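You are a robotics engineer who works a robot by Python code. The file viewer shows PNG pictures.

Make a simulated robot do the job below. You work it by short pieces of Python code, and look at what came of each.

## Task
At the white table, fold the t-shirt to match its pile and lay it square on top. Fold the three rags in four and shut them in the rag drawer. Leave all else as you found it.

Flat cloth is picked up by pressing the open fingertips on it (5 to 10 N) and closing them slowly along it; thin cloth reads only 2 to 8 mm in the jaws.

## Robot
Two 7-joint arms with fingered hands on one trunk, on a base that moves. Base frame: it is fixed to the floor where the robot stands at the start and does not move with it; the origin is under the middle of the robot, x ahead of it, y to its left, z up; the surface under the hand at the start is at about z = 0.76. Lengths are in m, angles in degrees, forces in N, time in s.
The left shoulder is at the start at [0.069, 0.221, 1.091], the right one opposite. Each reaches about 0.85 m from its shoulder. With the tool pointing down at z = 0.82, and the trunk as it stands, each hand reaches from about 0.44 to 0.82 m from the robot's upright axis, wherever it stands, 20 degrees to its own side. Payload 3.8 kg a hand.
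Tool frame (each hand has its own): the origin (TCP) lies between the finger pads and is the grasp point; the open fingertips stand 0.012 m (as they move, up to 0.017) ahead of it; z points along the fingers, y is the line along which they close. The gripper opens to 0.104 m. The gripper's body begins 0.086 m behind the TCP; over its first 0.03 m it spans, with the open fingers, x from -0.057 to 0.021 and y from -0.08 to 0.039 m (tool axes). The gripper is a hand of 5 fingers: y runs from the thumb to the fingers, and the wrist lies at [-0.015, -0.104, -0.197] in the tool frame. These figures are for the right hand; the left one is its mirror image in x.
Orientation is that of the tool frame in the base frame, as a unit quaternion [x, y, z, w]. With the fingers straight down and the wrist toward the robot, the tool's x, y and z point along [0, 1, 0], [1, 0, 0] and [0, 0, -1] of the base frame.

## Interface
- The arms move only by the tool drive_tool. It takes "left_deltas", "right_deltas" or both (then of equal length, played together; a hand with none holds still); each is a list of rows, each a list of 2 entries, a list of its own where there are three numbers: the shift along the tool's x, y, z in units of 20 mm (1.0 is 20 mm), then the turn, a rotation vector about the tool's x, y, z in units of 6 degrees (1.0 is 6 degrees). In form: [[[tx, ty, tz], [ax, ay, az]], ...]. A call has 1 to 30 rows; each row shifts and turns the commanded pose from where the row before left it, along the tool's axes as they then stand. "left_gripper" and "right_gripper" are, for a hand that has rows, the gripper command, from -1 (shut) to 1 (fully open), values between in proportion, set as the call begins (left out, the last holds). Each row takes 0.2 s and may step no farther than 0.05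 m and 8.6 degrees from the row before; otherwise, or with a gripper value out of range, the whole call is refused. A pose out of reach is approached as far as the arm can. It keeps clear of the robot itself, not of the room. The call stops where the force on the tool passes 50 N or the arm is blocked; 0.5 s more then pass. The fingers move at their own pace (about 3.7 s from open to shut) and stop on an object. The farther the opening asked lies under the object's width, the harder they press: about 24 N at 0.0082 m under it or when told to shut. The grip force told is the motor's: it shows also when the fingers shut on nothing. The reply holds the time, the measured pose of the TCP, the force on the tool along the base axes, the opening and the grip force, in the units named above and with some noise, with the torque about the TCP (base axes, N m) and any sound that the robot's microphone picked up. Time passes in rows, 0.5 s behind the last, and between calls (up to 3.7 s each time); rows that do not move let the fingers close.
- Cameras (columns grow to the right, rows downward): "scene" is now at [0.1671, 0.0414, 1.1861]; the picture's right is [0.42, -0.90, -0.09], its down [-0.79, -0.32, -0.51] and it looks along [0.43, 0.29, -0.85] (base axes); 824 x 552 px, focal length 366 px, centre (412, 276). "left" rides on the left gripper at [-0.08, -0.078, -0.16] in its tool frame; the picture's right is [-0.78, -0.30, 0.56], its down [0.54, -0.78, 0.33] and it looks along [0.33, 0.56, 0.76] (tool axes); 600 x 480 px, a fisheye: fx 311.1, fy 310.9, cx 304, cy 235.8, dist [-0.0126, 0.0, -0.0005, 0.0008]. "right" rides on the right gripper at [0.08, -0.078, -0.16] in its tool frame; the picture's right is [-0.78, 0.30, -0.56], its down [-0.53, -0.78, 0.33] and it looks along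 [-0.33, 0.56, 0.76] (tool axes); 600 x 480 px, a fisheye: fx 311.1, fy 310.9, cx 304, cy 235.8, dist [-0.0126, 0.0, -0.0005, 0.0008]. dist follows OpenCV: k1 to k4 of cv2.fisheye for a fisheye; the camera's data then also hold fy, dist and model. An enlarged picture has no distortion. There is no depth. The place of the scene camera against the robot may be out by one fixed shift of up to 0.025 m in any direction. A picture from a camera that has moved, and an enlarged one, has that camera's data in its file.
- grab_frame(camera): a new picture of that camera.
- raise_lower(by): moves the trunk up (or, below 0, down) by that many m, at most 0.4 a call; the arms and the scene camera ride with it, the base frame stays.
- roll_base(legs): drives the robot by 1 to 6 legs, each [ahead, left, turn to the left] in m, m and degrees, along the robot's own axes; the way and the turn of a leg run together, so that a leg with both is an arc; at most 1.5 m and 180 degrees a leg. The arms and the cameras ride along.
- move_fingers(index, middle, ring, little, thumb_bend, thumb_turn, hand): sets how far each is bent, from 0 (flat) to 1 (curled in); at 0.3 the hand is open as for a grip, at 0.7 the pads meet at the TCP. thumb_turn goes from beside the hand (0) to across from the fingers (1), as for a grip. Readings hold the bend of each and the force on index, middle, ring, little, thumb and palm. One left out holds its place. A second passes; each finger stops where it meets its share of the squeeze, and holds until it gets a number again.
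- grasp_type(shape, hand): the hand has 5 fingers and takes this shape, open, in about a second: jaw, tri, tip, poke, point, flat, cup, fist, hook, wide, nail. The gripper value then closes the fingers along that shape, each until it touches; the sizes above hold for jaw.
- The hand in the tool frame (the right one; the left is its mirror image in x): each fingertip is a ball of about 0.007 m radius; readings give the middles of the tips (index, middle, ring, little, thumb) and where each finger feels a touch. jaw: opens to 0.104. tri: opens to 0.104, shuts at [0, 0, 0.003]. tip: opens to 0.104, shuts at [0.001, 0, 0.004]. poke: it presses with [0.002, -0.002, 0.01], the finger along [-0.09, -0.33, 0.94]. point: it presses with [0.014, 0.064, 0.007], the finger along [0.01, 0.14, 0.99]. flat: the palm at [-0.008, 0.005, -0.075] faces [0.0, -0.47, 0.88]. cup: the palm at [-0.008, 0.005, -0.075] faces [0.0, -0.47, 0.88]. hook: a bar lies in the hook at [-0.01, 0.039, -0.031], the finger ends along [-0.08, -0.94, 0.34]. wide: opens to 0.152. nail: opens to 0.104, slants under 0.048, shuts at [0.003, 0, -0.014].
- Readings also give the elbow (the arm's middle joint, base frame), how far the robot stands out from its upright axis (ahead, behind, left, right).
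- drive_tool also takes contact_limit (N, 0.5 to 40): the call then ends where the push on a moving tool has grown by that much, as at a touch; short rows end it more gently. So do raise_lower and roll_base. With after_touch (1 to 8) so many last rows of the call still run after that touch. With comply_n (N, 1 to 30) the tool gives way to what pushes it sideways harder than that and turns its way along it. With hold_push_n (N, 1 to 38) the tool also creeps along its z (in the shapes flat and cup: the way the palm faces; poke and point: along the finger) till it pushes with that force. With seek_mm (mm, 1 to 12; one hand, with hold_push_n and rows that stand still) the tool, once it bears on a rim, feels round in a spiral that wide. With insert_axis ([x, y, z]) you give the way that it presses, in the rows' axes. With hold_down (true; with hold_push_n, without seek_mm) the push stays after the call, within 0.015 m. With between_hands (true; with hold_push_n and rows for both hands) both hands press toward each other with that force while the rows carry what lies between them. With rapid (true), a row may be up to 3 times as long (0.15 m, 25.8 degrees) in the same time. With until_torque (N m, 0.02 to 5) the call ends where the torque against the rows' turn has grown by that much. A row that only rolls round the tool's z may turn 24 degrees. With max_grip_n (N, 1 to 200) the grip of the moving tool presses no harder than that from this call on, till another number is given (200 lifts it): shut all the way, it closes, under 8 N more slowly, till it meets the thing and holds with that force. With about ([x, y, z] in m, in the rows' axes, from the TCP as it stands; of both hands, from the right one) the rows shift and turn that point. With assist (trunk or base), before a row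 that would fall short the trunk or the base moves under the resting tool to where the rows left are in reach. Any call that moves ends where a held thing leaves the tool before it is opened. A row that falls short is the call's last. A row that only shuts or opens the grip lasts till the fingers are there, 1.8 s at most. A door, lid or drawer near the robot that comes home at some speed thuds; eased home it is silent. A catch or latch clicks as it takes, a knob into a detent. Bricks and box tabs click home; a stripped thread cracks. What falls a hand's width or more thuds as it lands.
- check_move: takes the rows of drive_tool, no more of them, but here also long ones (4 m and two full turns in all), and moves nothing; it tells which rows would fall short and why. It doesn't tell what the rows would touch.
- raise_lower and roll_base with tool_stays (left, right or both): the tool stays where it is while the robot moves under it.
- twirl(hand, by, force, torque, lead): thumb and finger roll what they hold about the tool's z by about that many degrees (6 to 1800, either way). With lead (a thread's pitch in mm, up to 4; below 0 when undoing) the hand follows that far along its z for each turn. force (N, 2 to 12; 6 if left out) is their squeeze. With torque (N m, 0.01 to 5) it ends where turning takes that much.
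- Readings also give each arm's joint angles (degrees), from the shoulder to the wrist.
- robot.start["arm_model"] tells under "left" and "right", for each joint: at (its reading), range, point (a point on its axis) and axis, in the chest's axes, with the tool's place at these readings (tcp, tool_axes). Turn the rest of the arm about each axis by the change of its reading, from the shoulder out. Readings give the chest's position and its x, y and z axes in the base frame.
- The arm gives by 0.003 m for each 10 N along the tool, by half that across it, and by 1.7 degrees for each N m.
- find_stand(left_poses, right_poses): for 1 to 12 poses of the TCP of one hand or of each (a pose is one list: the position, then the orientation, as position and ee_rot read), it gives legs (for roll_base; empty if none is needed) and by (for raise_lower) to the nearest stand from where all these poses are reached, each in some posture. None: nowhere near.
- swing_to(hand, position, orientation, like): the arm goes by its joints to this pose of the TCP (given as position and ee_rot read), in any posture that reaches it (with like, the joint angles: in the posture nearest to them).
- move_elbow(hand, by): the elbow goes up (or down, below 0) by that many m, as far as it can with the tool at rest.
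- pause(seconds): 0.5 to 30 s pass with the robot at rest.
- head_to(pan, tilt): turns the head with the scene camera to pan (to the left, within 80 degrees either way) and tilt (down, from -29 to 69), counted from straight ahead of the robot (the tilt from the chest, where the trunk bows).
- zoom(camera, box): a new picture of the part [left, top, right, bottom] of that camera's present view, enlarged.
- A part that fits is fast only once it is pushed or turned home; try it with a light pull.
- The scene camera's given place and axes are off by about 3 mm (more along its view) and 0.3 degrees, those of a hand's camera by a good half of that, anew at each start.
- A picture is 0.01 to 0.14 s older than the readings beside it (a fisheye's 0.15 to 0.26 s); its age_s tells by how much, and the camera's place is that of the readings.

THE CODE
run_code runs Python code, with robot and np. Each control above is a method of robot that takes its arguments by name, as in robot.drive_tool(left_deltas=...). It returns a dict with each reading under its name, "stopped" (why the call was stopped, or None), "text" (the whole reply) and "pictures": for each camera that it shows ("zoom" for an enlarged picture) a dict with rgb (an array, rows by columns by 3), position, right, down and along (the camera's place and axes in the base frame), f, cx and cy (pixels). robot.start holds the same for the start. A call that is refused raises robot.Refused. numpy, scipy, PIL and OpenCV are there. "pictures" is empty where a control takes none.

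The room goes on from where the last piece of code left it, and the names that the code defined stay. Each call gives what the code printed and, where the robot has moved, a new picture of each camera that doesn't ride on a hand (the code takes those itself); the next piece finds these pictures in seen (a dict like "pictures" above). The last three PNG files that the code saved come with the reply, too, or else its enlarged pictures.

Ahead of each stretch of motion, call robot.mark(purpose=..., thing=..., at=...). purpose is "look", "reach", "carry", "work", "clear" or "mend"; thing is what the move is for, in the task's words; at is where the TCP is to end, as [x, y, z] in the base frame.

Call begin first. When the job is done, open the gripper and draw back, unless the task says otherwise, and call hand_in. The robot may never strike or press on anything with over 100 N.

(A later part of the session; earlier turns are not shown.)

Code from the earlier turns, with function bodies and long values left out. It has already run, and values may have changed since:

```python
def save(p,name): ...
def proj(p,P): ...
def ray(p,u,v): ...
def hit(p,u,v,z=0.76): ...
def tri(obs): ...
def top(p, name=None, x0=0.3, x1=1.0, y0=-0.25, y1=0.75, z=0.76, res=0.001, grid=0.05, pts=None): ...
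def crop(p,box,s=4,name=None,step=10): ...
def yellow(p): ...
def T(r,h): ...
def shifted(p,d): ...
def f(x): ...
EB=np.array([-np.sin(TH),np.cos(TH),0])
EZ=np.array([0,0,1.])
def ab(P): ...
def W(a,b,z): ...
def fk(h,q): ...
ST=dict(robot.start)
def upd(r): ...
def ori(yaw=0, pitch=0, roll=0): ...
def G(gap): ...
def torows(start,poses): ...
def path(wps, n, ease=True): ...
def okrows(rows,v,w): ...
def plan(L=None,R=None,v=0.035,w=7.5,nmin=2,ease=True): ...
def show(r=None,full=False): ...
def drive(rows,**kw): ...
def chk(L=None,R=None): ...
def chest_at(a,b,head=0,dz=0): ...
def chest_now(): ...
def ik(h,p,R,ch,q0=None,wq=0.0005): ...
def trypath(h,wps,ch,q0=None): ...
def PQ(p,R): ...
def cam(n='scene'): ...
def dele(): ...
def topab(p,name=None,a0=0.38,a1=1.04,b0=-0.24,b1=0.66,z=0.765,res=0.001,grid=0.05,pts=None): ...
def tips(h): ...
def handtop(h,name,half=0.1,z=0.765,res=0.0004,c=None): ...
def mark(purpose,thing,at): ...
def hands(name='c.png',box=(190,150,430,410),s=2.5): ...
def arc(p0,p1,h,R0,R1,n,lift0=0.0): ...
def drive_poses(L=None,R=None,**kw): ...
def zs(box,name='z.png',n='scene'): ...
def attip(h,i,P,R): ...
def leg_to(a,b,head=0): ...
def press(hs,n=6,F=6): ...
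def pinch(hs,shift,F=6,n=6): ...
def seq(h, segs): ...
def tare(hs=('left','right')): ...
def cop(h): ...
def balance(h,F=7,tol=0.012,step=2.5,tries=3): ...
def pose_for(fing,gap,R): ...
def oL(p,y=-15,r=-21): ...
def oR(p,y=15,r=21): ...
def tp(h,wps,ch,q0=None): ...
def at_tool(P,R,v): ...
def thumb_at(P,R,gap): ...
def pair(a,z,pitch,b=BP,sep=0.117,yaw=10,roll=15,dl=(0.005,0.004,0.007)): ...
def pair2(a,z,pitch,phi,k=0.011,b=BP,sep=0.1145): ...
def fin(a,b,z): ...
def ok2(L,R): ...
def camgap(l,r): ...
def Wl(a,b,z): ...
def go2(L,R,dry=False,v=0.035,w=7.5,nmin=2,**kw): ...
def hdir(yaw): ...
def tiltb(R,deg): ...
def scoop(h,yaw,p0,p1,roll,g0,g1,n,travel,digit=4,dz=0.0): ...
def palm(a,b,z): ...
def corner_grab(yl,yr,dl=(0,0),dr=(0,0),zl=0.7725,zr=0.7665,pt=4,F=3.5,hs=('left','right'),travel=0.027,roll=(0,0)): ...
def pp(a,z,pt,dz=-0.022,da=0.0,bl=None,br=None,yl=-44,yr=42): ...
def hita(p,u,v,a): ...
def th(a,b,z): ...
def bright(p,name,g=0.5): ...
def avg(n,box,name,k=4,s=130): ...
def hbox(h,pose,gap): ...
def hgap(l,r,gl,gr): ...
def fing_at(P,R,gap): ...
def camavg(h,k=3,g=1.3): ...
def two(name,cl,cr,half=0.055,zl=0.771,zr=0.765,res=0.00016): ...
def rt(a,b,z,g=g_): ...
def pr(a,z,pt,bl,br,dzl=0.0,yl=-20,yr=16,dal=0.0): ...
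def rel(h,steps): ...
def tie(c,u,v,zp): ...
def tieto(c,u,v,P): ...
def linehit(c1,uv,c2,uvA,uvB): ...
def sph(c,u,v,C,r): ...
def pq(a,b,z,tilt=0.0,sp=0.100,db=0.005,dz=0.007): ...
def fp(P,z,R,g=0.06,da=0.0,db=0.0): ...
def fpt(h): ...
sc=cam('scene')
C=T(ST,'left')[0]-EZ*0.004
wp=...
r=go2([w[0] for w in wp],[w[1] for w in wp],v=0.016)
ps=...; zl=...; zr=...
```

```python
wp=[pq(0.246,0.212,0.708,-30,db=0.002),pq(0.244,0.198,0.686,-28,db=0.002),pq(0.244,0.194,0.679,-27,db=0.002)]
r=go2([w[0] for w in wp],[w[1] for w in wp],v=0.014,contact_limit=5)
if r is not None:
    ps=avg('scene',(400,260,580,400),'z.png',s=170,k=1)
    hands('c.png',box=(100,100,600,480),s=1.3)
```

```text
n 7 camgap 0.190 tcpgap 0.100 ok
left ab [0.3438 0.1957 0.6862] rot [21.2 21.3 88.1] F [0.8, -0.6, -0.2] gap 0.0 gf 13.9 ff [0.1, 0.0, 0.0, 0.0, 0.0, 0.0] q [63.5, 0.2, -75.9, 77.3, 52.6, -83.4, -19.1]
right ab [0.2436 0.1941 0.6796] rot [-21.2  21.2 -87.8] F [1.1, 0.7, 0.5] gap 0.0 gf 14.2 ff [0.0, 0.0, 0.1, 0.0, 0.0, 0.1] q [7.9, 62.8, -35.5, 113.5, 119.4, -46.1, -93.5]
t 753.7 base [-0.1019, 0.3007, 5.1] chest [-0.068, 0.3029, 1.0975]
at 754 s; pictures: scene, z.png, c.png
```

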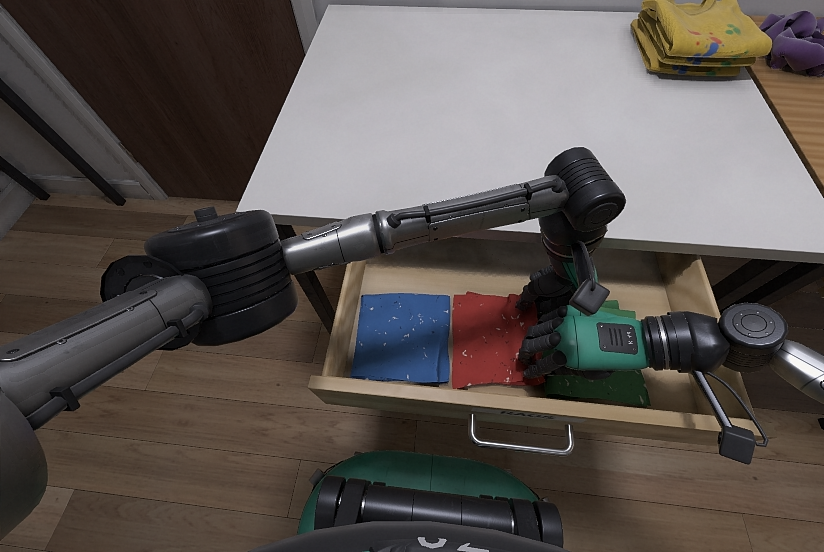

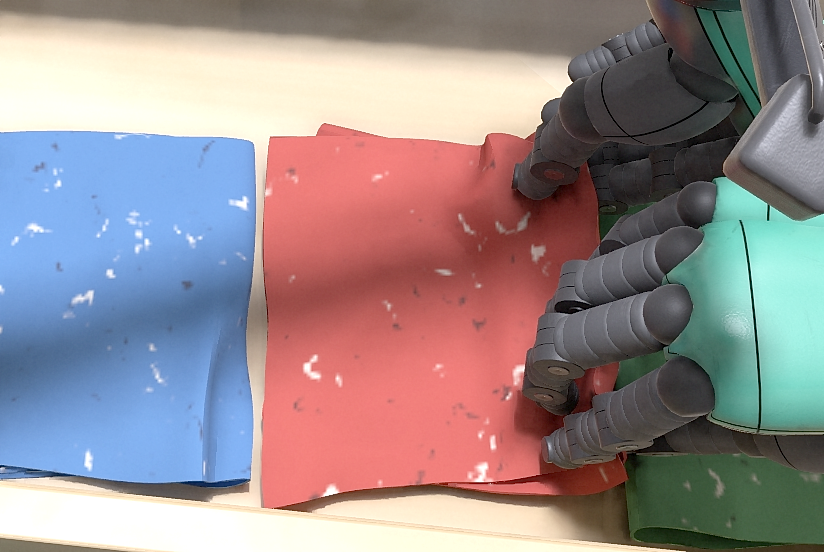

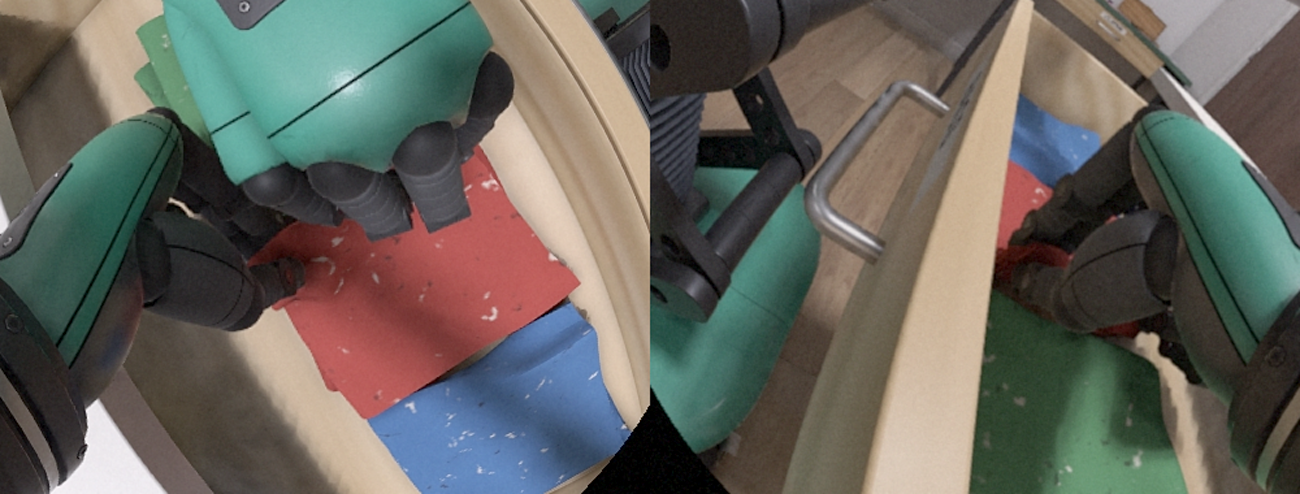

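```python
mark('clear','red rag',W(0.244,0.15,0.76))
st=[(0,0,0),(0,0.001,0.001),(0,0.0,0.003),(0,-0.002,0.005),(0,-0.005,0.007),(0,-0.009,0.009),(0,-0.015,0.011),(0,-0.023,0.014),(0,-0.031,0.021),(0,-0.038,0.035),(0,-0.043,0.056),(0,-0.045,0.080)]
r=drive_poses(rel('left',st),rel('right',st),left_gripper=G(0.036),right_gripper=G(0.036)); show(r)
ps=avg('scene',(400,260,600,410),'z.png',s=170,k=2)
hands('c.png',box=(100,100,600,480),s=1.3)
```

```text
left ab [0.3432 0.1508 0.7658] rot [21.  21.3 88.1] F [0.8, -0.6, -0.4] gap 0.0363 gf 0.0 ff [0.0, 0.0, 0.0, 0.0, 0.1, 0.1] q [82.5, -5.8, -85.8, 74.4, 71.5, -80.6, -11.0]
right ab [0.2431 0.1493 0.7587] rot [-21.2  21.2 -87.8] F [0.4, 0.5, 0.0] gap 0.0367 gf 0.1 ff [0.1, 0.1, 0.0, 0.1, 0.0, 0.1] q [-2.2, 81.7, -20.8, 122.7, 138.6, -45.4, -98.6]
t 757.4 base [-0.1019, 0.3007, 5.1] chest [-0.0685, 0.3031, 1.0981]
at 757 s; pictures: scene, z.png, c.png
```

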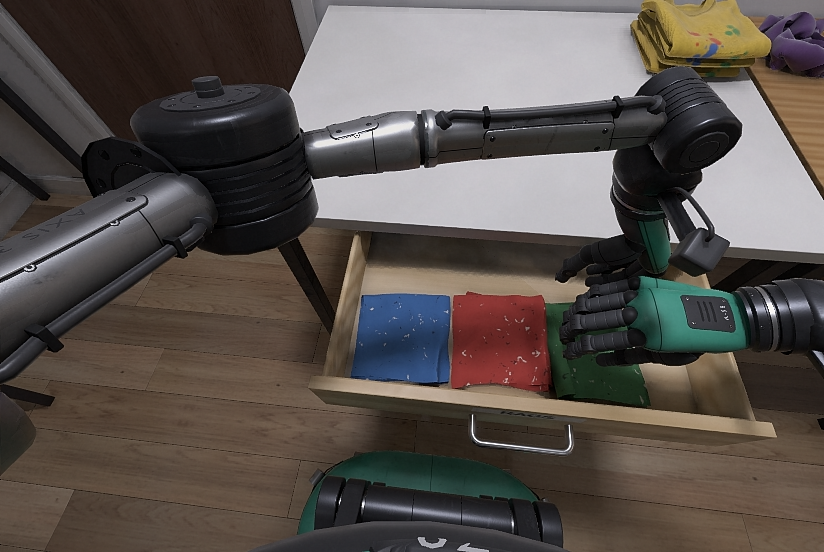

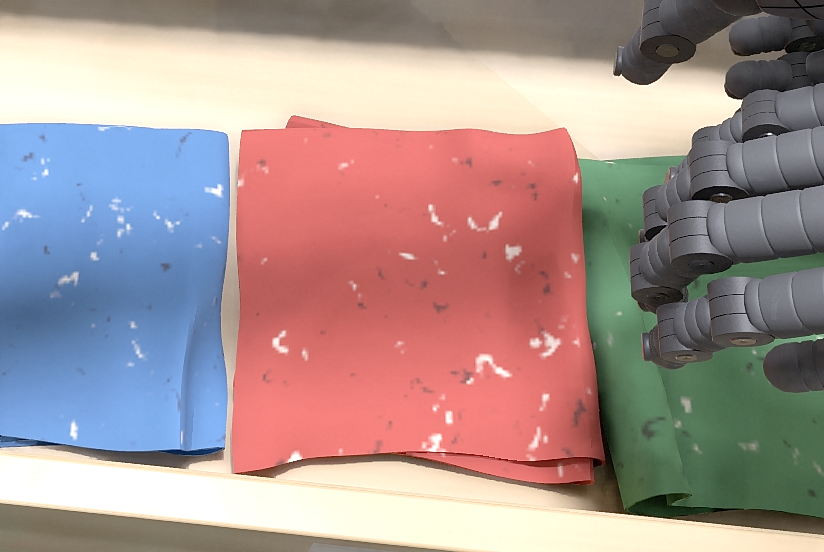

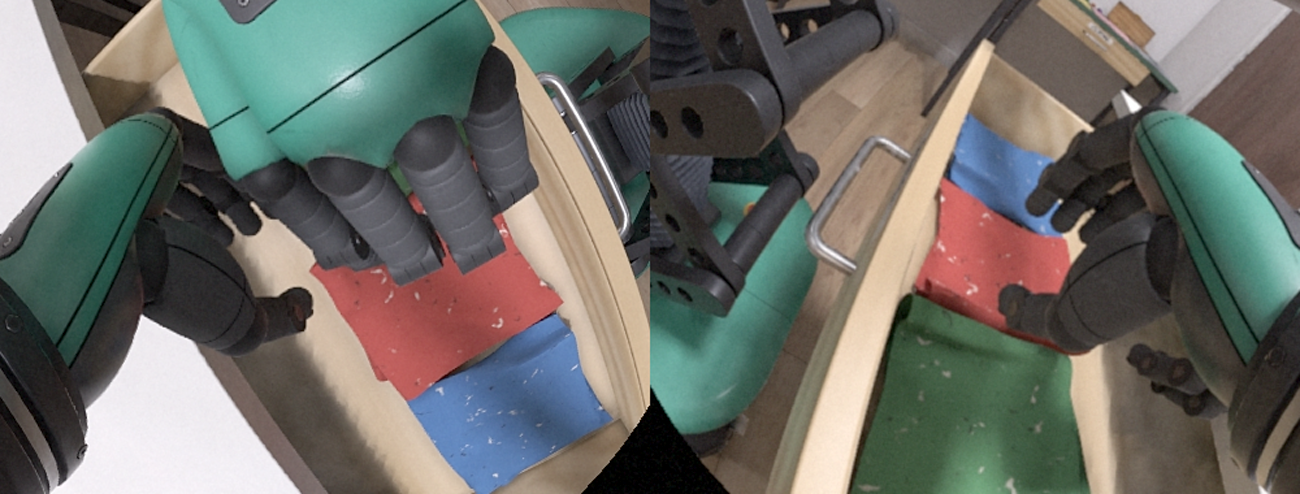

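```python
zr=avg('right',(200,280,400,480),'z2.png',s=90,k=4)
ps=avg('scene',(535,340,660,415),'z.png',s=130,k=4)
```

```text
at 757 s; pictures: z2.png, z.png
```

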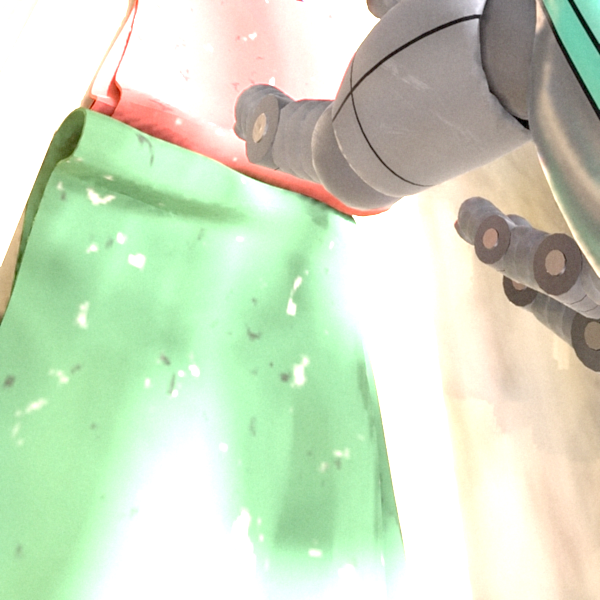

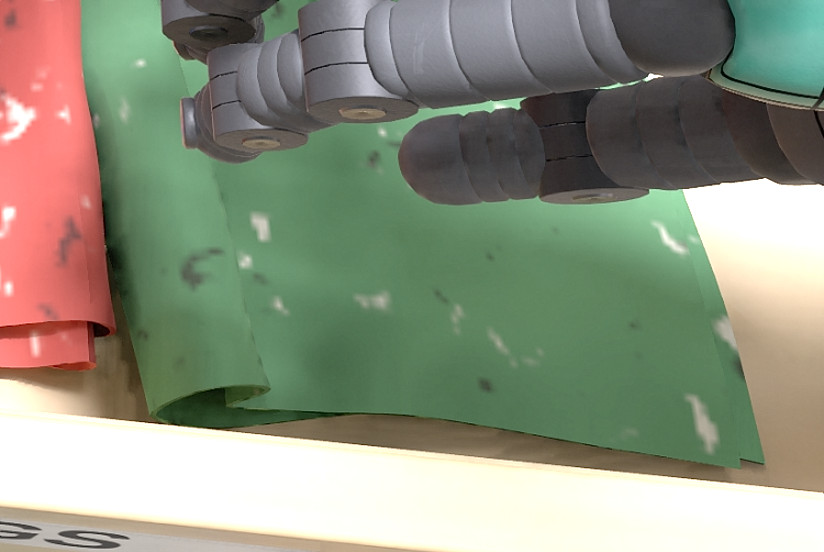

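```python
for k,o in {'dark':[(ps,197,268),(zr,147,148)],'spotA':[(ps,260,226),(zr,135,261)],'spotB':[(ps,246,261),(zr,121,238)],'spotC':[(ps,280,303),(zr,92,248)],'spotD':[(ps,371,300),(zr,83,315)],'ztip':[(ps,268,388),(zr,80,130)],'looptop':[(ps,225,387),(zr,82,110)],'red':[(ps,95,367),(zr,90,107)]}.items():
    X,res=tri(o); print(k,np.round(ab(X),4),res)
zr1=avg('right',(200,290,300,370),'z2.png',s=130,k=4)
```

```text
dark [0.2396 0.1512 0.6807] [0.0008 0.0008]
spotA [0.2568 0.1281 0.6555] [0.0016 0.0016]
spotB [0.2486 0.1325 0.6574] [0.0013 0.0013]
spotC [0.2402 0.1262 0.6567] [0.0016 0.0016]
spotD [0.2435 0.1069 0.6558] [0.0013 0.0013]
ztip [0.2145 0.1422 0.6869] [0.0017 0.0017]
looptop [0.2136 0.1501 0.6859] [0.0022 0.0022]
red [0.2207 0.1683 0.6657] [0.0016 0.0016]
at 757 s; pictures: z2.png
```

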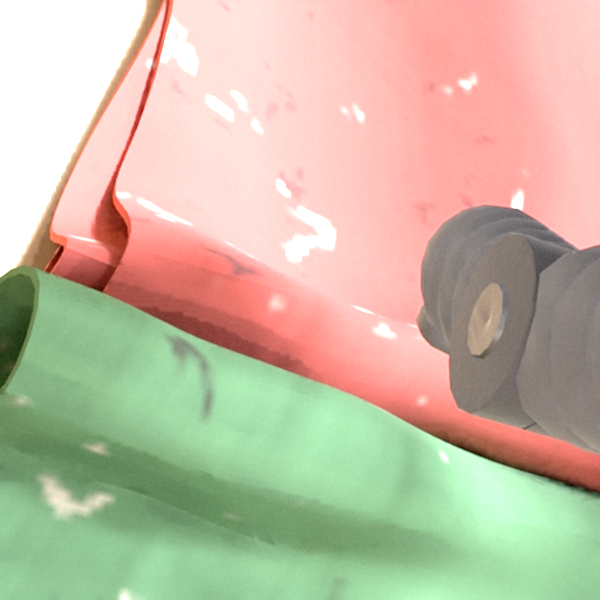

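```python
mark('mend','green rag',W(0.243,0.067,0.661))
wp=[pq(0.243,0.115,0.735,-12,db=0.002),pq(0.243,0.095,0.700,0,db=0.002),pq(0.243,0.095,0.674,0,db=0.002)]
r=go2([w[0] for w in wp],[w[1] for w in wp],v=0.02,left_gripper=G(0.014),right_gripper=G(0.014))
if r is not None:
    r=press(['left','right'],n=6,F=3); show(r)
    pl,Rl_=T(ST,'left'); pr_,Rr_=T(ST,'right')
    ps=avg('scene',(480,270,700,420),'z.png',s=170,k=1)
    hands('c.png',box=(100,100,600,480),s=1.3)
```

```text
n 7 camgap 0.187 tcpgap 0.100 ok
left ab [0.3429 0.0968 0.6811] rot [ 0.1  0.1 90.4] F [0.8, 0.4, 0.1] gap 0.0148 gf 0.1 ff [0.1, 0.0, 0.0, 0.0, 0.0, 0.1] q [68.7, 0.8, -86.3, 73.7, 70.5, -48.8, -22.7]
right ab [0.2438 0.0949 0.6741] rot [  0.1  -0.3 -90.2] F [-0.5, 0.2, -0.4] gap 0.0131 gf 0.0 ff [0.0, 0.0, 0.0, 0.1, 0.0, 0.0] q [6.5, 75.4, -30.0, 122.2, 92.9, -49.5, -67.4]
t 759.4 base [-0.1019, 0.3007, 5.1] chest [-0.0681, 0.303, 1.0976]
left ab [0.3431 0.0964 0.6656] rot [ 0.   0.  90.4] F [1.0, 0.2, 2.9] gap 0.0148 gf 0.1 ff [0.1, 0.0, 0.0, 0.0, 0.0, 0.0] q [67.2, 0.0, -86.6, 71.2, 70.6, -47.4, -24.6]
right ab [0.2437 0.0948 0.6626] rot [  0.   -0.2 -90.2] F [0.0, 0.3, 3.1] gap 0.0143 gf 0.0 ff [0.0, 0.1, 0.0, 0.1, 0.0, 0.0] q [6.5, 73.6, -30.9, 120.5, 91.8, -49.5, -68.4]
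t 764.2 base [-0.1019, 0.3007, 5.1] chest [-0.0686, 0.3031, 1.0977]
at 764 s; pictures: scene, z.png, c.png
```

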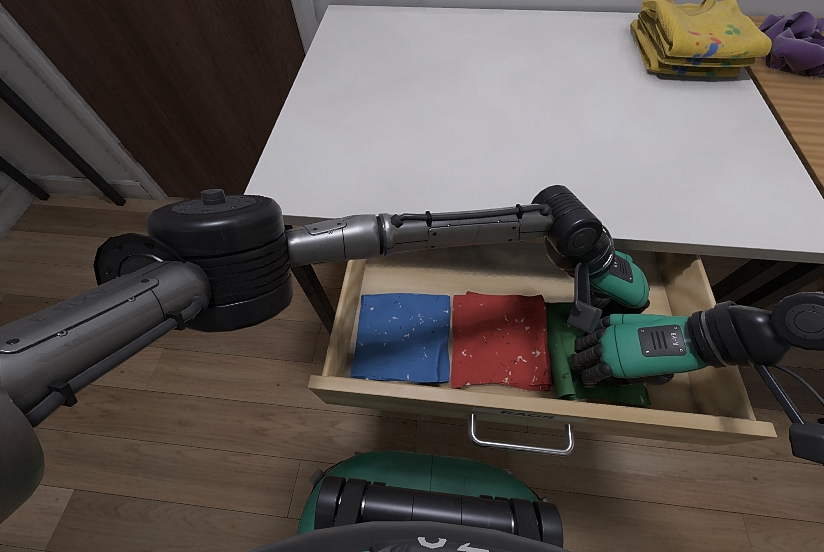

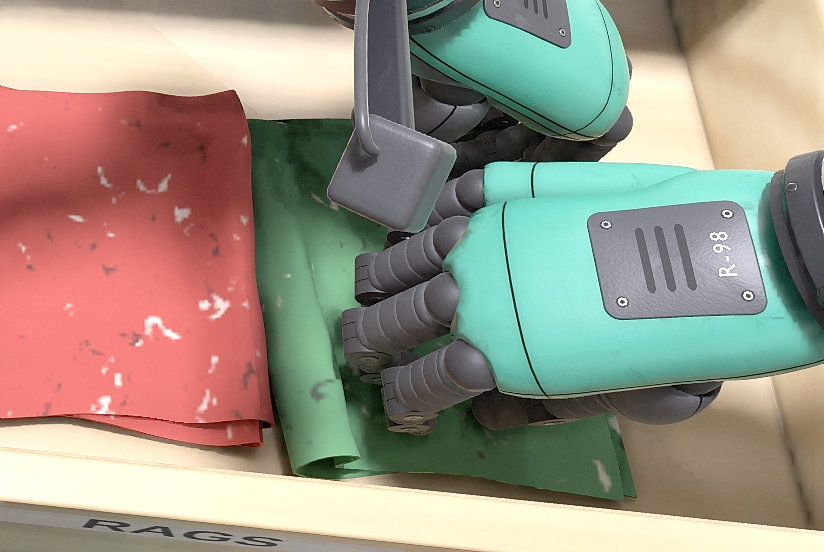

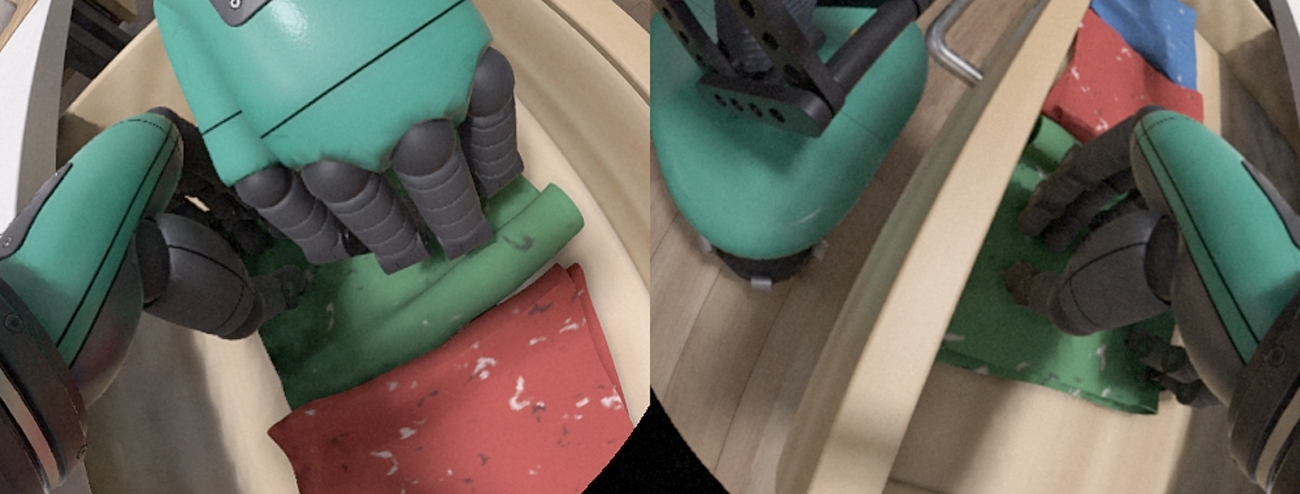

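```python
ts=[0.05,0.15,0.3,0.45,0.6,0.75,0.9,1.0]
r=drive_poses([(pl-EB*0.03*t-EZ*0.0008,Rl_) for t in ts],[(pr_-EB*0.03*t-EZ*0.0008,Rr_) for t in ts],contact_limit=10); show(r)
ps=avg('scene',(480,270,700,420),'z.png',s=170,k=1)
hands('c.png',box=(100,100,600,480),s=1.3)
```

```text
left ab [0.3431 0.0672 0.6657] rot [ 0.1 -0.1 90.4] F [0.3, 1.4, 3.2] gap 0.0146 gf 0.0 ff [0.1, 0.0, 0.0, 0.0, 0.1, 0.1] q [67.1, -6.4, -86.1, 63.9, 70.8, -47.4, -26.0]
right ab [0.2435 0.0666 0.6622] rot [ -0.2  -0.2 -90. ] F [0.3, 1.8, 4.4] gap 0.0135 gf 0.0 ff [0.1, 0.0, 0.0, 0.1, 0.1, 0.1] q [3.2, 78.3, -28.5, 118.5, 99.5, -47.5, -75.6]
t 766.3 base [-0.1019, 0.3007, 5.1] chest [-0.0686, 0.3034, 1.0976]
at 766 s; pictures: scene, z.png, c.png
```

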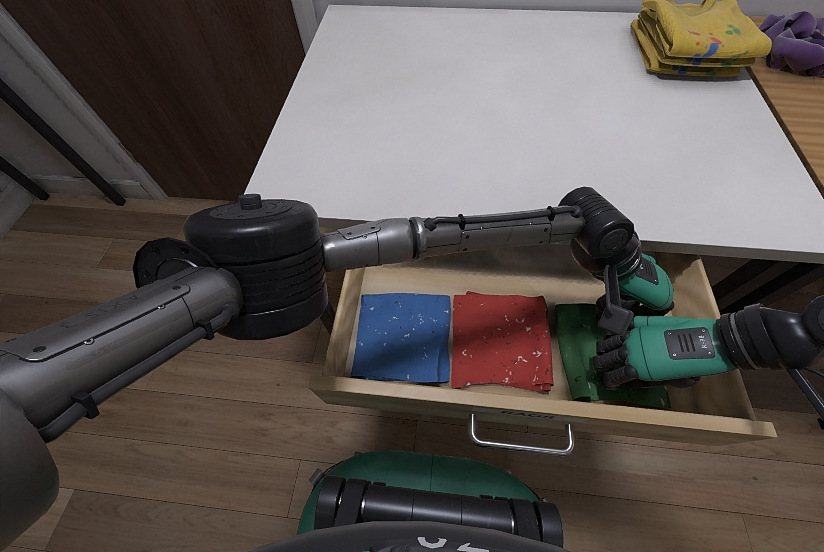

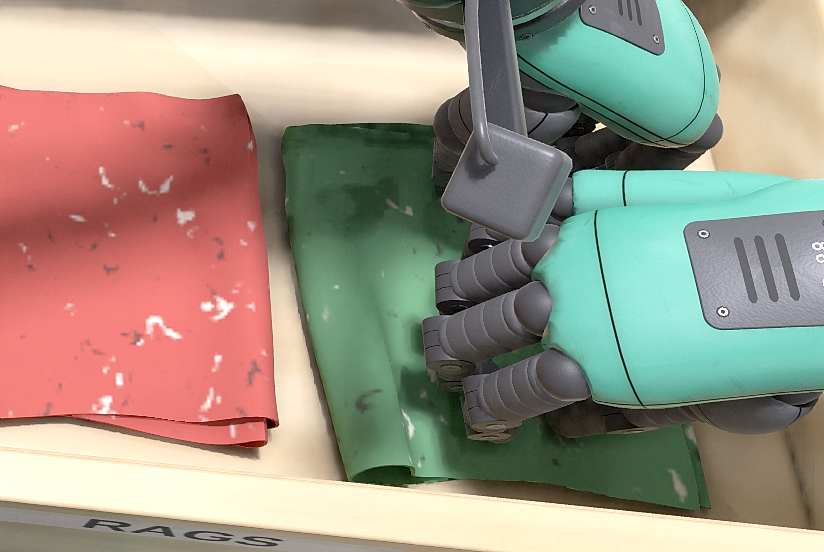

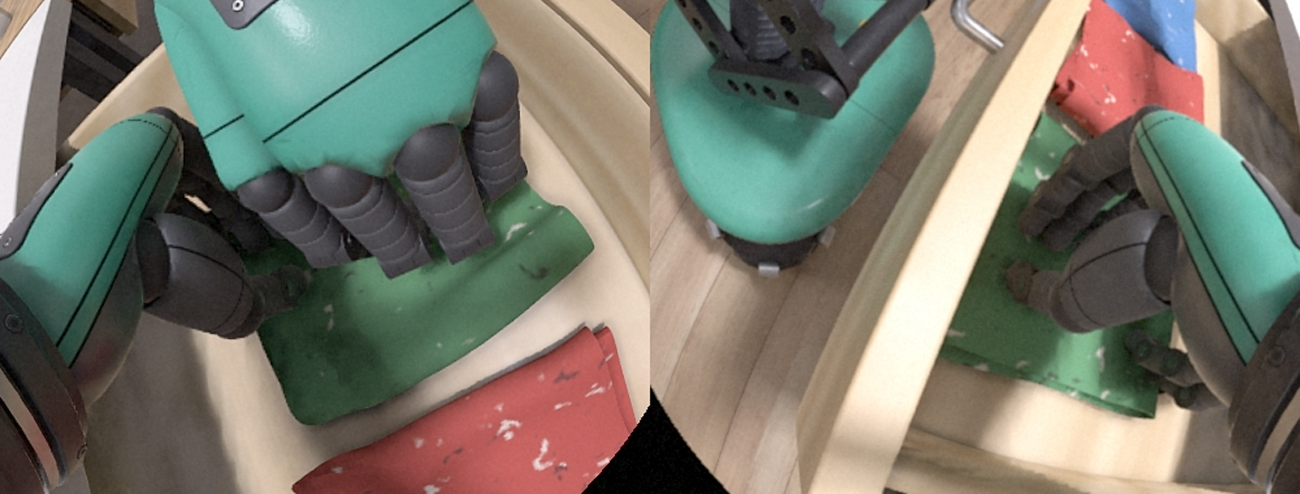

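```python
mark('mend','green rag',W(0.237,0.121,0.664))
RR0=ori(90,0,0); RL0=ori(-90,0,0)
Rs=[(W(a,b,z),RR0) for a,b,z in [(0.243,0.067,0.668),(0.241,0.069,0.676),(0.239,0.075,0.682),(0.237,0.084,0.684),(0.237,0.094,0.683),(0.237,0.103,0.680),(0.237,0.111,0.676),(0.237,0.117,0.672),(0.237,0.120,0.668),(0.237,0.121,0.665)]]
Ls=[(W(a,b,z),RL0) for a,b,z in [(0.343,0.067,0.673),(0.343,0.071,0.690),(0.343,0.080,0.712),(0.343,0.094,0.735),(0.343,0.112,0.757),(0.343,0.132,0.775),(0.343,0.152,0.788),(0.343,0.170,0.796),(0.343,0.184,0.800),(0.343,0.190,0.802)]]
print(ok2(Ls,Rs)[:120])
r=drive_poses(Ls,Rs); show(r)
r=press(['right'],n=4,F=4); show(r)
ps=avg('scene',(480,270,700,420),'z.png',s=170,k=1)
hands('c.png',box=(100,100,600,480),s=1.3)
```

```text
every row is in reach
left fingertips at the last pose, as now bent (base frame): [[0.32, 0.205, 0.796], [0.337, 0.206, 
left ab [0.3419 0.1899 0.8005] rot [-0.2 -0.  89.8] F [0.9, 0.2, -0.3] gap 0.0154 gf 0.2 ff [0.1, 0.0, 0.0, 0.0, 0.0, 0.0] q [75.7, 20.7, -77.5, 101.5, 75.5, -61.0, -15.3]
right ab [0.2371 0.1194 0.6635] rot [  0.4   0.1 -90.2] F [-0.4, -0.3, 1.5] gap 0.0146 gf 0.2 ff [0.1, 0.0, 0.1, 0.0, 0.1, 0.0] q [7.8, 70.3, -32.4, 123.0, 85.8, -51.0, -62.4]
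t 768.7 base [-0.1019, 0.3007, 5.1] chest [-0.068, 0.303, 1.0973]
left ab [0.3417 0.1898 0.8003] rot [-0.1  0.1 89.8] F [1.0, 0.1, -0.3] gap 0.0154 gf 0.0 ff [0.1, 0.0, 0.0, 0.0, 0.0, 0.1] q [75.7, 20.6, -77.6, 101.4, 75.5, -61.1, -15.3]
right ab [0.2372 0.1198 0.663 ] rot [  0.4   0.1 -90.2] F [-0.5, -0.5, 6.4] gap 0.0123 gf 0.0 ff [0.1, 0.1, 0.0, 0.0, 0.0, 0.0] q [7.8, 70.2, -32.5, 122.9, 85.7, -51.0, -62.4]
t 770.0 base [-0.1019, 0.3007, 5.1] chest [-0.0682, 0.3031, 1.0973]
at 770 s; pictures: scene, z.png, c.png
```

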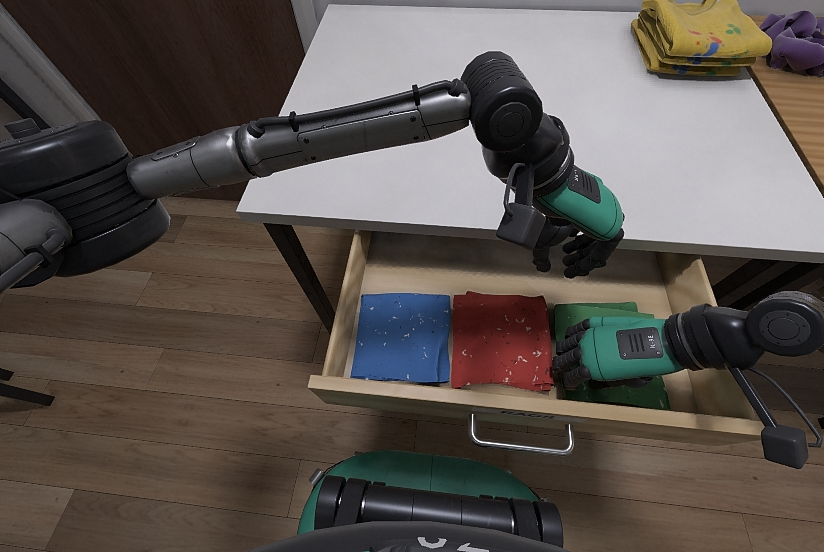

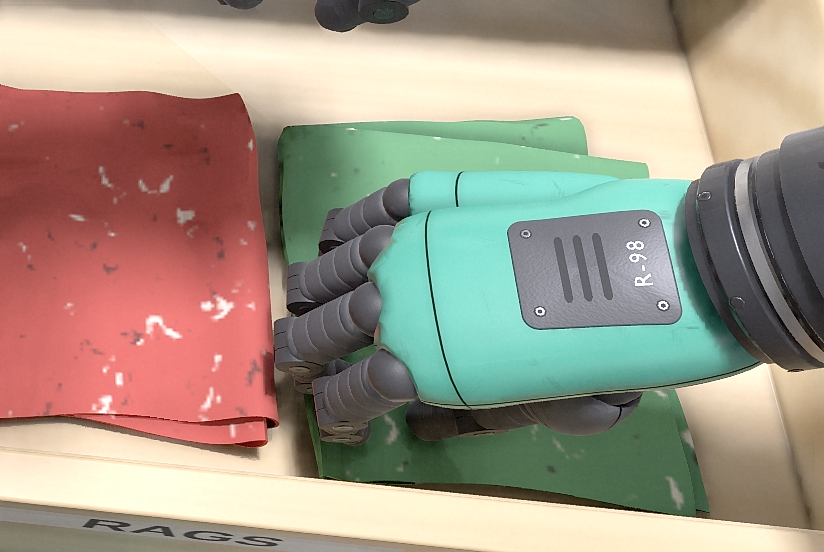

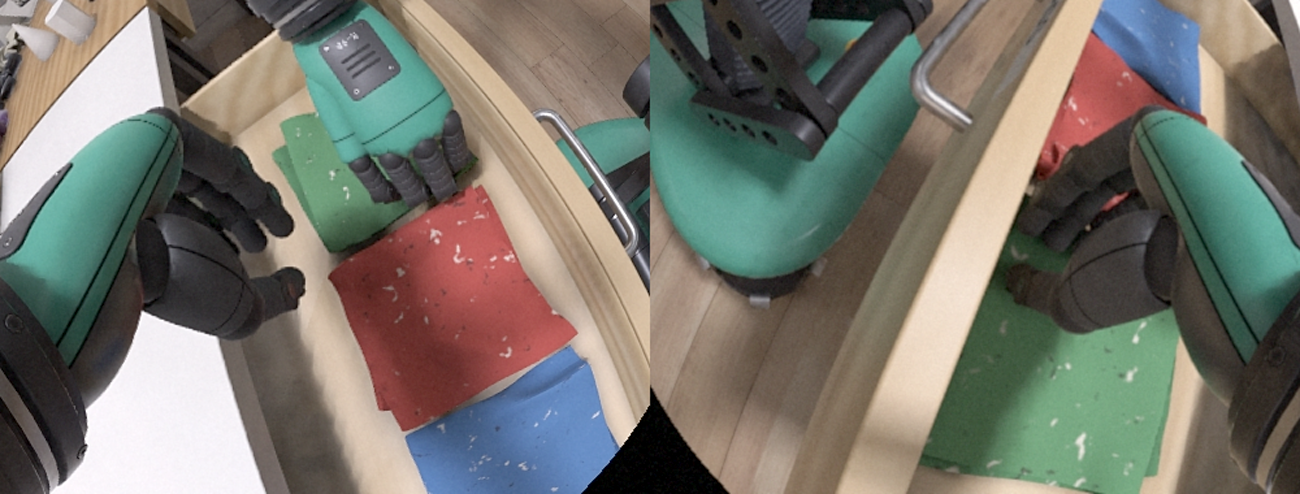

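```python
mark('clear','green rag',W(0.26,0.09,0.80))
Lw=[(W(0.345,0.27,0.825),ori(-78,3)),(W(0.36,0.42,0.85),ori(-50,10)),(W(0.385,0.53,0.86),ori(-30,16))]
Rw=[(W(0.237,0.120,0.715),RR0),(W(0.243,0.112,0.765),ori(88,0)),(W(0.262,0.10,0.80),ori(78,3))]
r=go2(Lw,Rw,v=0.03)
if r is not None:
    ps=avg('scene',(330,260,720,430),'z.png',s=190,k=2)
    hands('c.png',box=(60,100,600,480),s=1.2)
    zr=avg('right',(130,230,420,480),'z2.png',s=150,k=2)
```

```text
n 15 camgap 0.291 tcpgap 0.191 ok
left ab [0.385  0.5305 0.8596] rot [-15.6  -4.3  29.8] F [1.0, 0.0, -0.3] gap 0.0154 gf 0.1 ff [0.0, 0.0, 0.0, 0.0, 0.0, 0.1] q [58.6, 94.1, -62.0, 136.7, 55.9, -27.5, 31.0]
right ab [0.2619 0.0996 0.7981] rot [ -3.    2.1 -77.9] F [-0.3, 0.5, -0.4] gap 0.012 gf 0.1 ff [0.0, 0.1, 0.0, 0.0, 0.1, 0.0] q [13.6, 102.6, -27.0, 135.5, 119.3, -34.2, -60.1]
t 773.4 base [-0.1019, 0.3007, 5.1] chest [-0.068, 0.3031, 1.0974]
at 773 s; pictures: scene, z.png, c.png, z2.png
```

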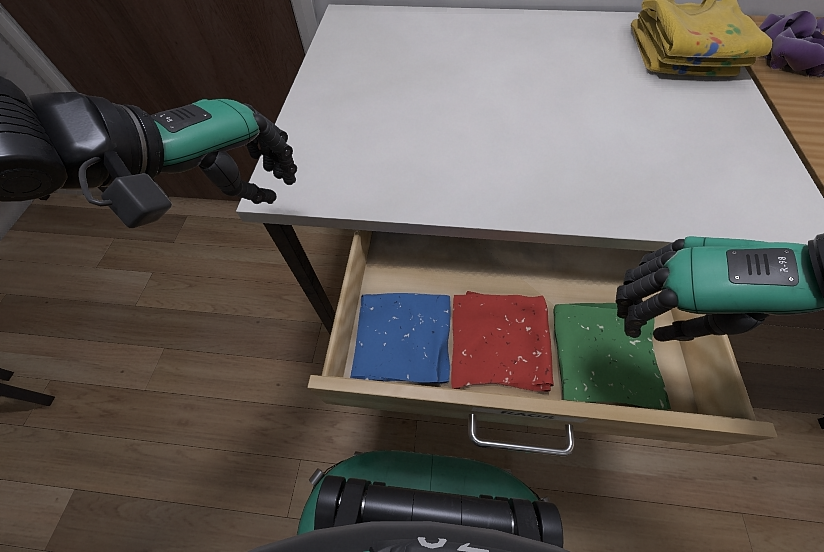

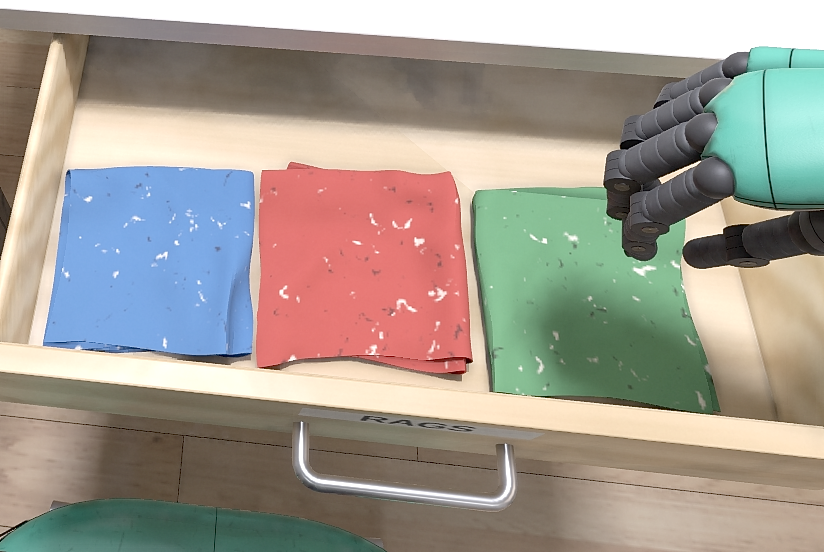

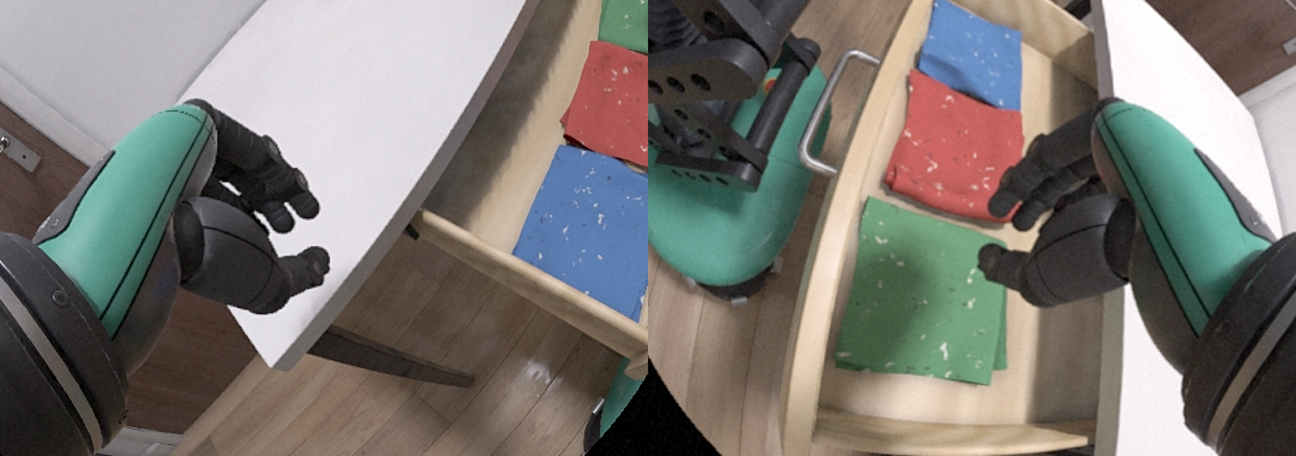

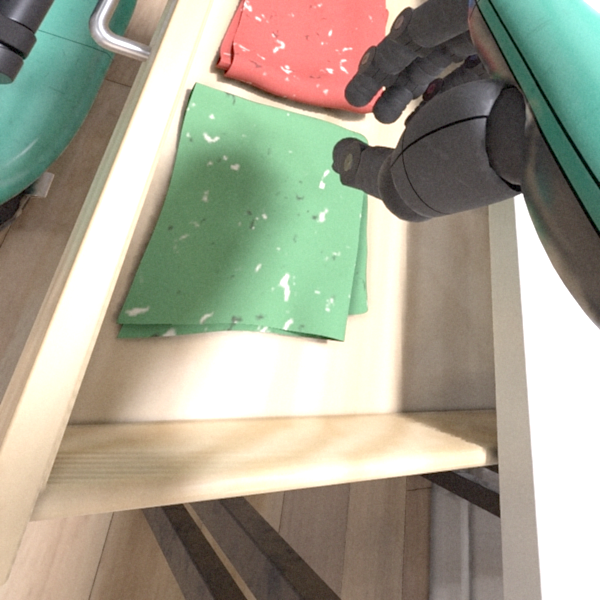

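```python
ps=avg('scene',(410,285,590,405),'z.png',s=190,k=3)
zr=avg('right',(240,105,390,290),'z2.png',s=150,k=3)
zl=avg('left',(480,130,600,350),'z1.png',s=150,k=3)
```

```text
at 773 s; pictures: z.png, z2.png, z1.png
```

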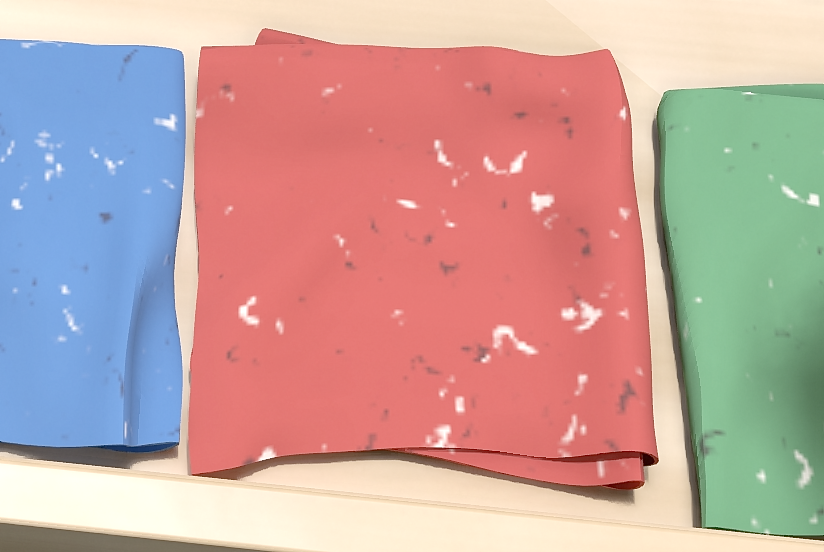

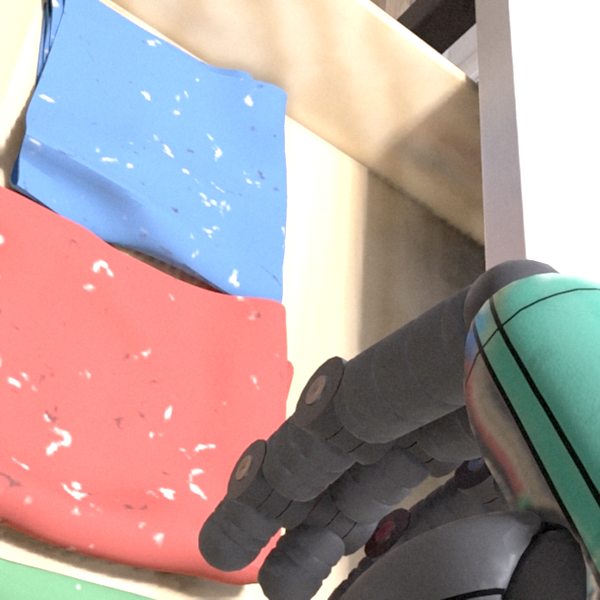

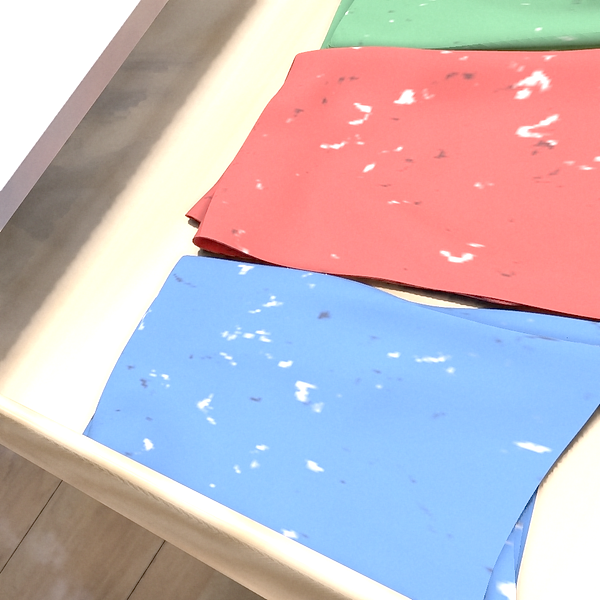

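```python
zl_=dict(zl); zl_['position']=np.asarray(zl['position'])-W(0.003,0.003,0.007)
for k,o in {'red crease spot':[(ps,583,315),(zr,75,491),(zl_,533,83)],'red spot2':[(ps,542,201),(zr,167,494),(zl_,405,97)],'red C':[(ps,247,311),(zr,101,266),(zl_,457,257)],'red far corner':[(ps,610,51),(zl_,297,54)],'red end far':[(ps,202,48),(zr,285,303),(zl_,195,236)],'blue spot':[(ps,166,122),(zr,234,277),(zl_,244,269)],'blue dark':[(ps,105,217),(zr,173,210),(zl_,324,315)],'blue w':[(ps,70,320),(zr,108,160),(zl_,432,359)],'blue ridge':[(ps,128,443),(zr,27,135)]}.items():
    X,res=tri(o); print(k,np.round(ab(X),3),res)
```

```text
red crease spot [0.276 0.182 0.656] [0.0032 0.0028 0.0024]
red spot2 [0.312 0.193 0.659] [0.0033 0.0029 0.0023]
red C [0.267 0.286 0.655] [0.0025 0.0035 0.0025]
red far corner [0.366 0.167 0.665] [0.0008 0.0008]
red end far [0.353 0.306 0.666] [0.0034 0.0036 0.0027]
blue spot [0.329 0.315 0.657] [0.0025 0.0029 0.002 ]
blue dark [0.292 0.333 0.659] [0.0022 0.0034 0.0022]
blue w [0.257 0.341 0.658] [0.0019 0.0033 0.0023]
blue ridge [0.217 0.318 0.671] [0.0015 0.0015]
at 773 s; pictures: none, as the robot has not moved
```

```python
mark('reach','rag drawer',W(0.16,0.10,0.667))
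r=robot.roll_base(legs=[[-0.14,0,0]]); upd(r); show(r)
Rp_=ori(0,66,0)
Rw=[(W(0.138,0.10,0.785),ori(55,10)),(W(0.15,0.10,0.76),ori(28,28)),(W(0.15,0.10,0.71),ori(10,50)),(W(0.158,0.10,0.667),Rp_)]
print(tp('right',Rw+[(W(0.41,0.10,0.667),Rp_)],chest_now()))
r=go2(None,Rw,right_gripper=G(0.006))
if r is not None:
    print(robot.check_move(right_deltas=torows(T(ST,'right'),[(W(a,0.10,0.667),Rp_) for a in (0.2,0.3,0.42)]))['text'][:100])
    hands('c.png',box=(60,100,600,480),s=1.2)
```

```text
left ab [0.2457 0.5301 0.8593] rot [-15.6  -4.3  29.7] F [1.0, 0.3, -0.2] gap 0.0154 gf 0.2 ff [0.0, 0.0, 0.1, 0.0, 0.0, 0.0] q [58.7, 94.1, -61.9, 136.8, 55.9, -27.6, 31.0]
right ab [0.1232 0.0993 0.7978] rot [ -2.9   2.2 -78.1] F [0.2, 0.5, -0.4] gap 0.012 gf 0.1 ff [0.0, 0.0, 0.0, 0.1, 0.1, 0.0] q [13.7, 102.7, -27.2, 135.6, 119.6, -34.1, -60.3]
t 775.3 base [-0.2375, 0.29, 5.2] chest [-0.2059, 0.2905, 1.0975]
['0/140', '1/141', '0/124', '0/100', '0/68']
n 18 camgap 0.452 tcpgap 0.449 ok
left ab [0.2453 0.5301 0.8596] rot [-15.6  -4.3  29.7] F [0.9, 0.0, 0.1] gap 0.0154 gf 0.0 ff [0.0, 0.0, 0.0, 0.1, 0.0, 0.0] q [58.7, 94.0, -62.0, 136.7, 55.8, -27.6, 31.0]
right ab [0.1577 0.1    0.6678] rot [-66.1   0.1  -0. ] F [0.5, 2.2, -1.2] gap 0.0047 gf 0.1 ff [0.0, 0.1, 0.1, 0.0, 0.0, 0.1] q [-0.7, 50.5, -61.7, 100.3, 75.5, 79.9, -44.4]
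t 779.3 base [-0.2374, 0.29, 5.2] chest [-0.2064, 0.2907, 1.0977]
every row is in reach
right fingertips at the last pose, as now bent (base frame): [[0.417, 0.142, 0
at 779 s; pictures: scene, c.png
```

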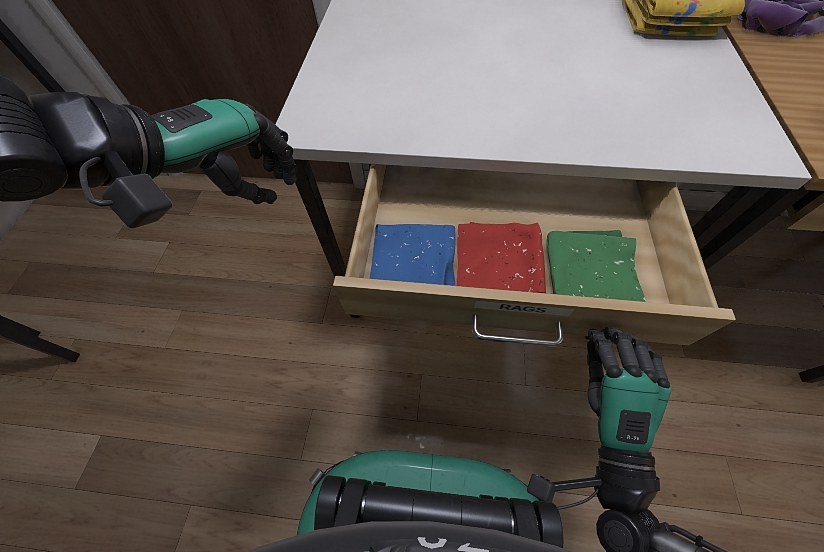

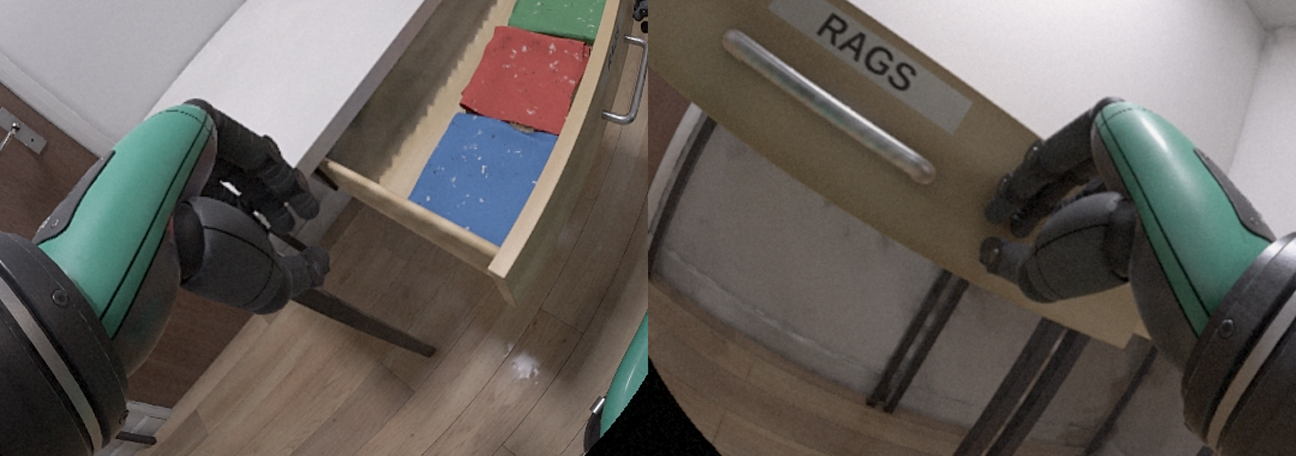

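```python
mark('work','rag drawer',W(0.41,0.10,0.667))
As=[0.161,0.165,0.170,0.177,0.187,0.20,0.215,0.232,0.25,0.268,0.286,0.304,0.321,0.337,0.351,0.362,0.370,0.375]
r=drive_poses(None,[(W(a,0.10,0.667),Rp_) for a in As]); show(r)
print([l for l in r['text'].split('\n') if 'sound' in l.lower() or 'heard' in l.lower()])
sc=cam('scene'); ps=avg('scene',(340,130,720,260),'z.png',s=190,k=1)
hands('c.png',box=(60,100,600,480),s=1.2)
```

```text
left ab [0.2447 0.5305 0.86  ] rot [-15.6  -4.1  29.7] F [0.9, 0.2, -0.3] gap 0.0154 gf 0.0 ff [0.1, 0.1, 0.0, 0.0, 0.0, 0.0] q [58.7, 94.1, -61.9, 136.8, 55.9, -27.6, 31.0]
right ab [0.369  0.1009 0.665 ] rot [-65.8  -0.3  -0.4] F [-12.3, 2.4, -2.8] gap 0.0061 gf 0.0 ff [10.2, 2.0, 0.0, 0.0, 0.1, 0.0] q [23.6, 35.7, -55.7, 76.5, 80.3, 57.7, -38.1]
t 783.3 base [-0.2374, 0.29, 5.2] chest [-0.2074, 0.2905, 1.0974]
[]
at 783 s; pictures: scene, z.png, c.png
```

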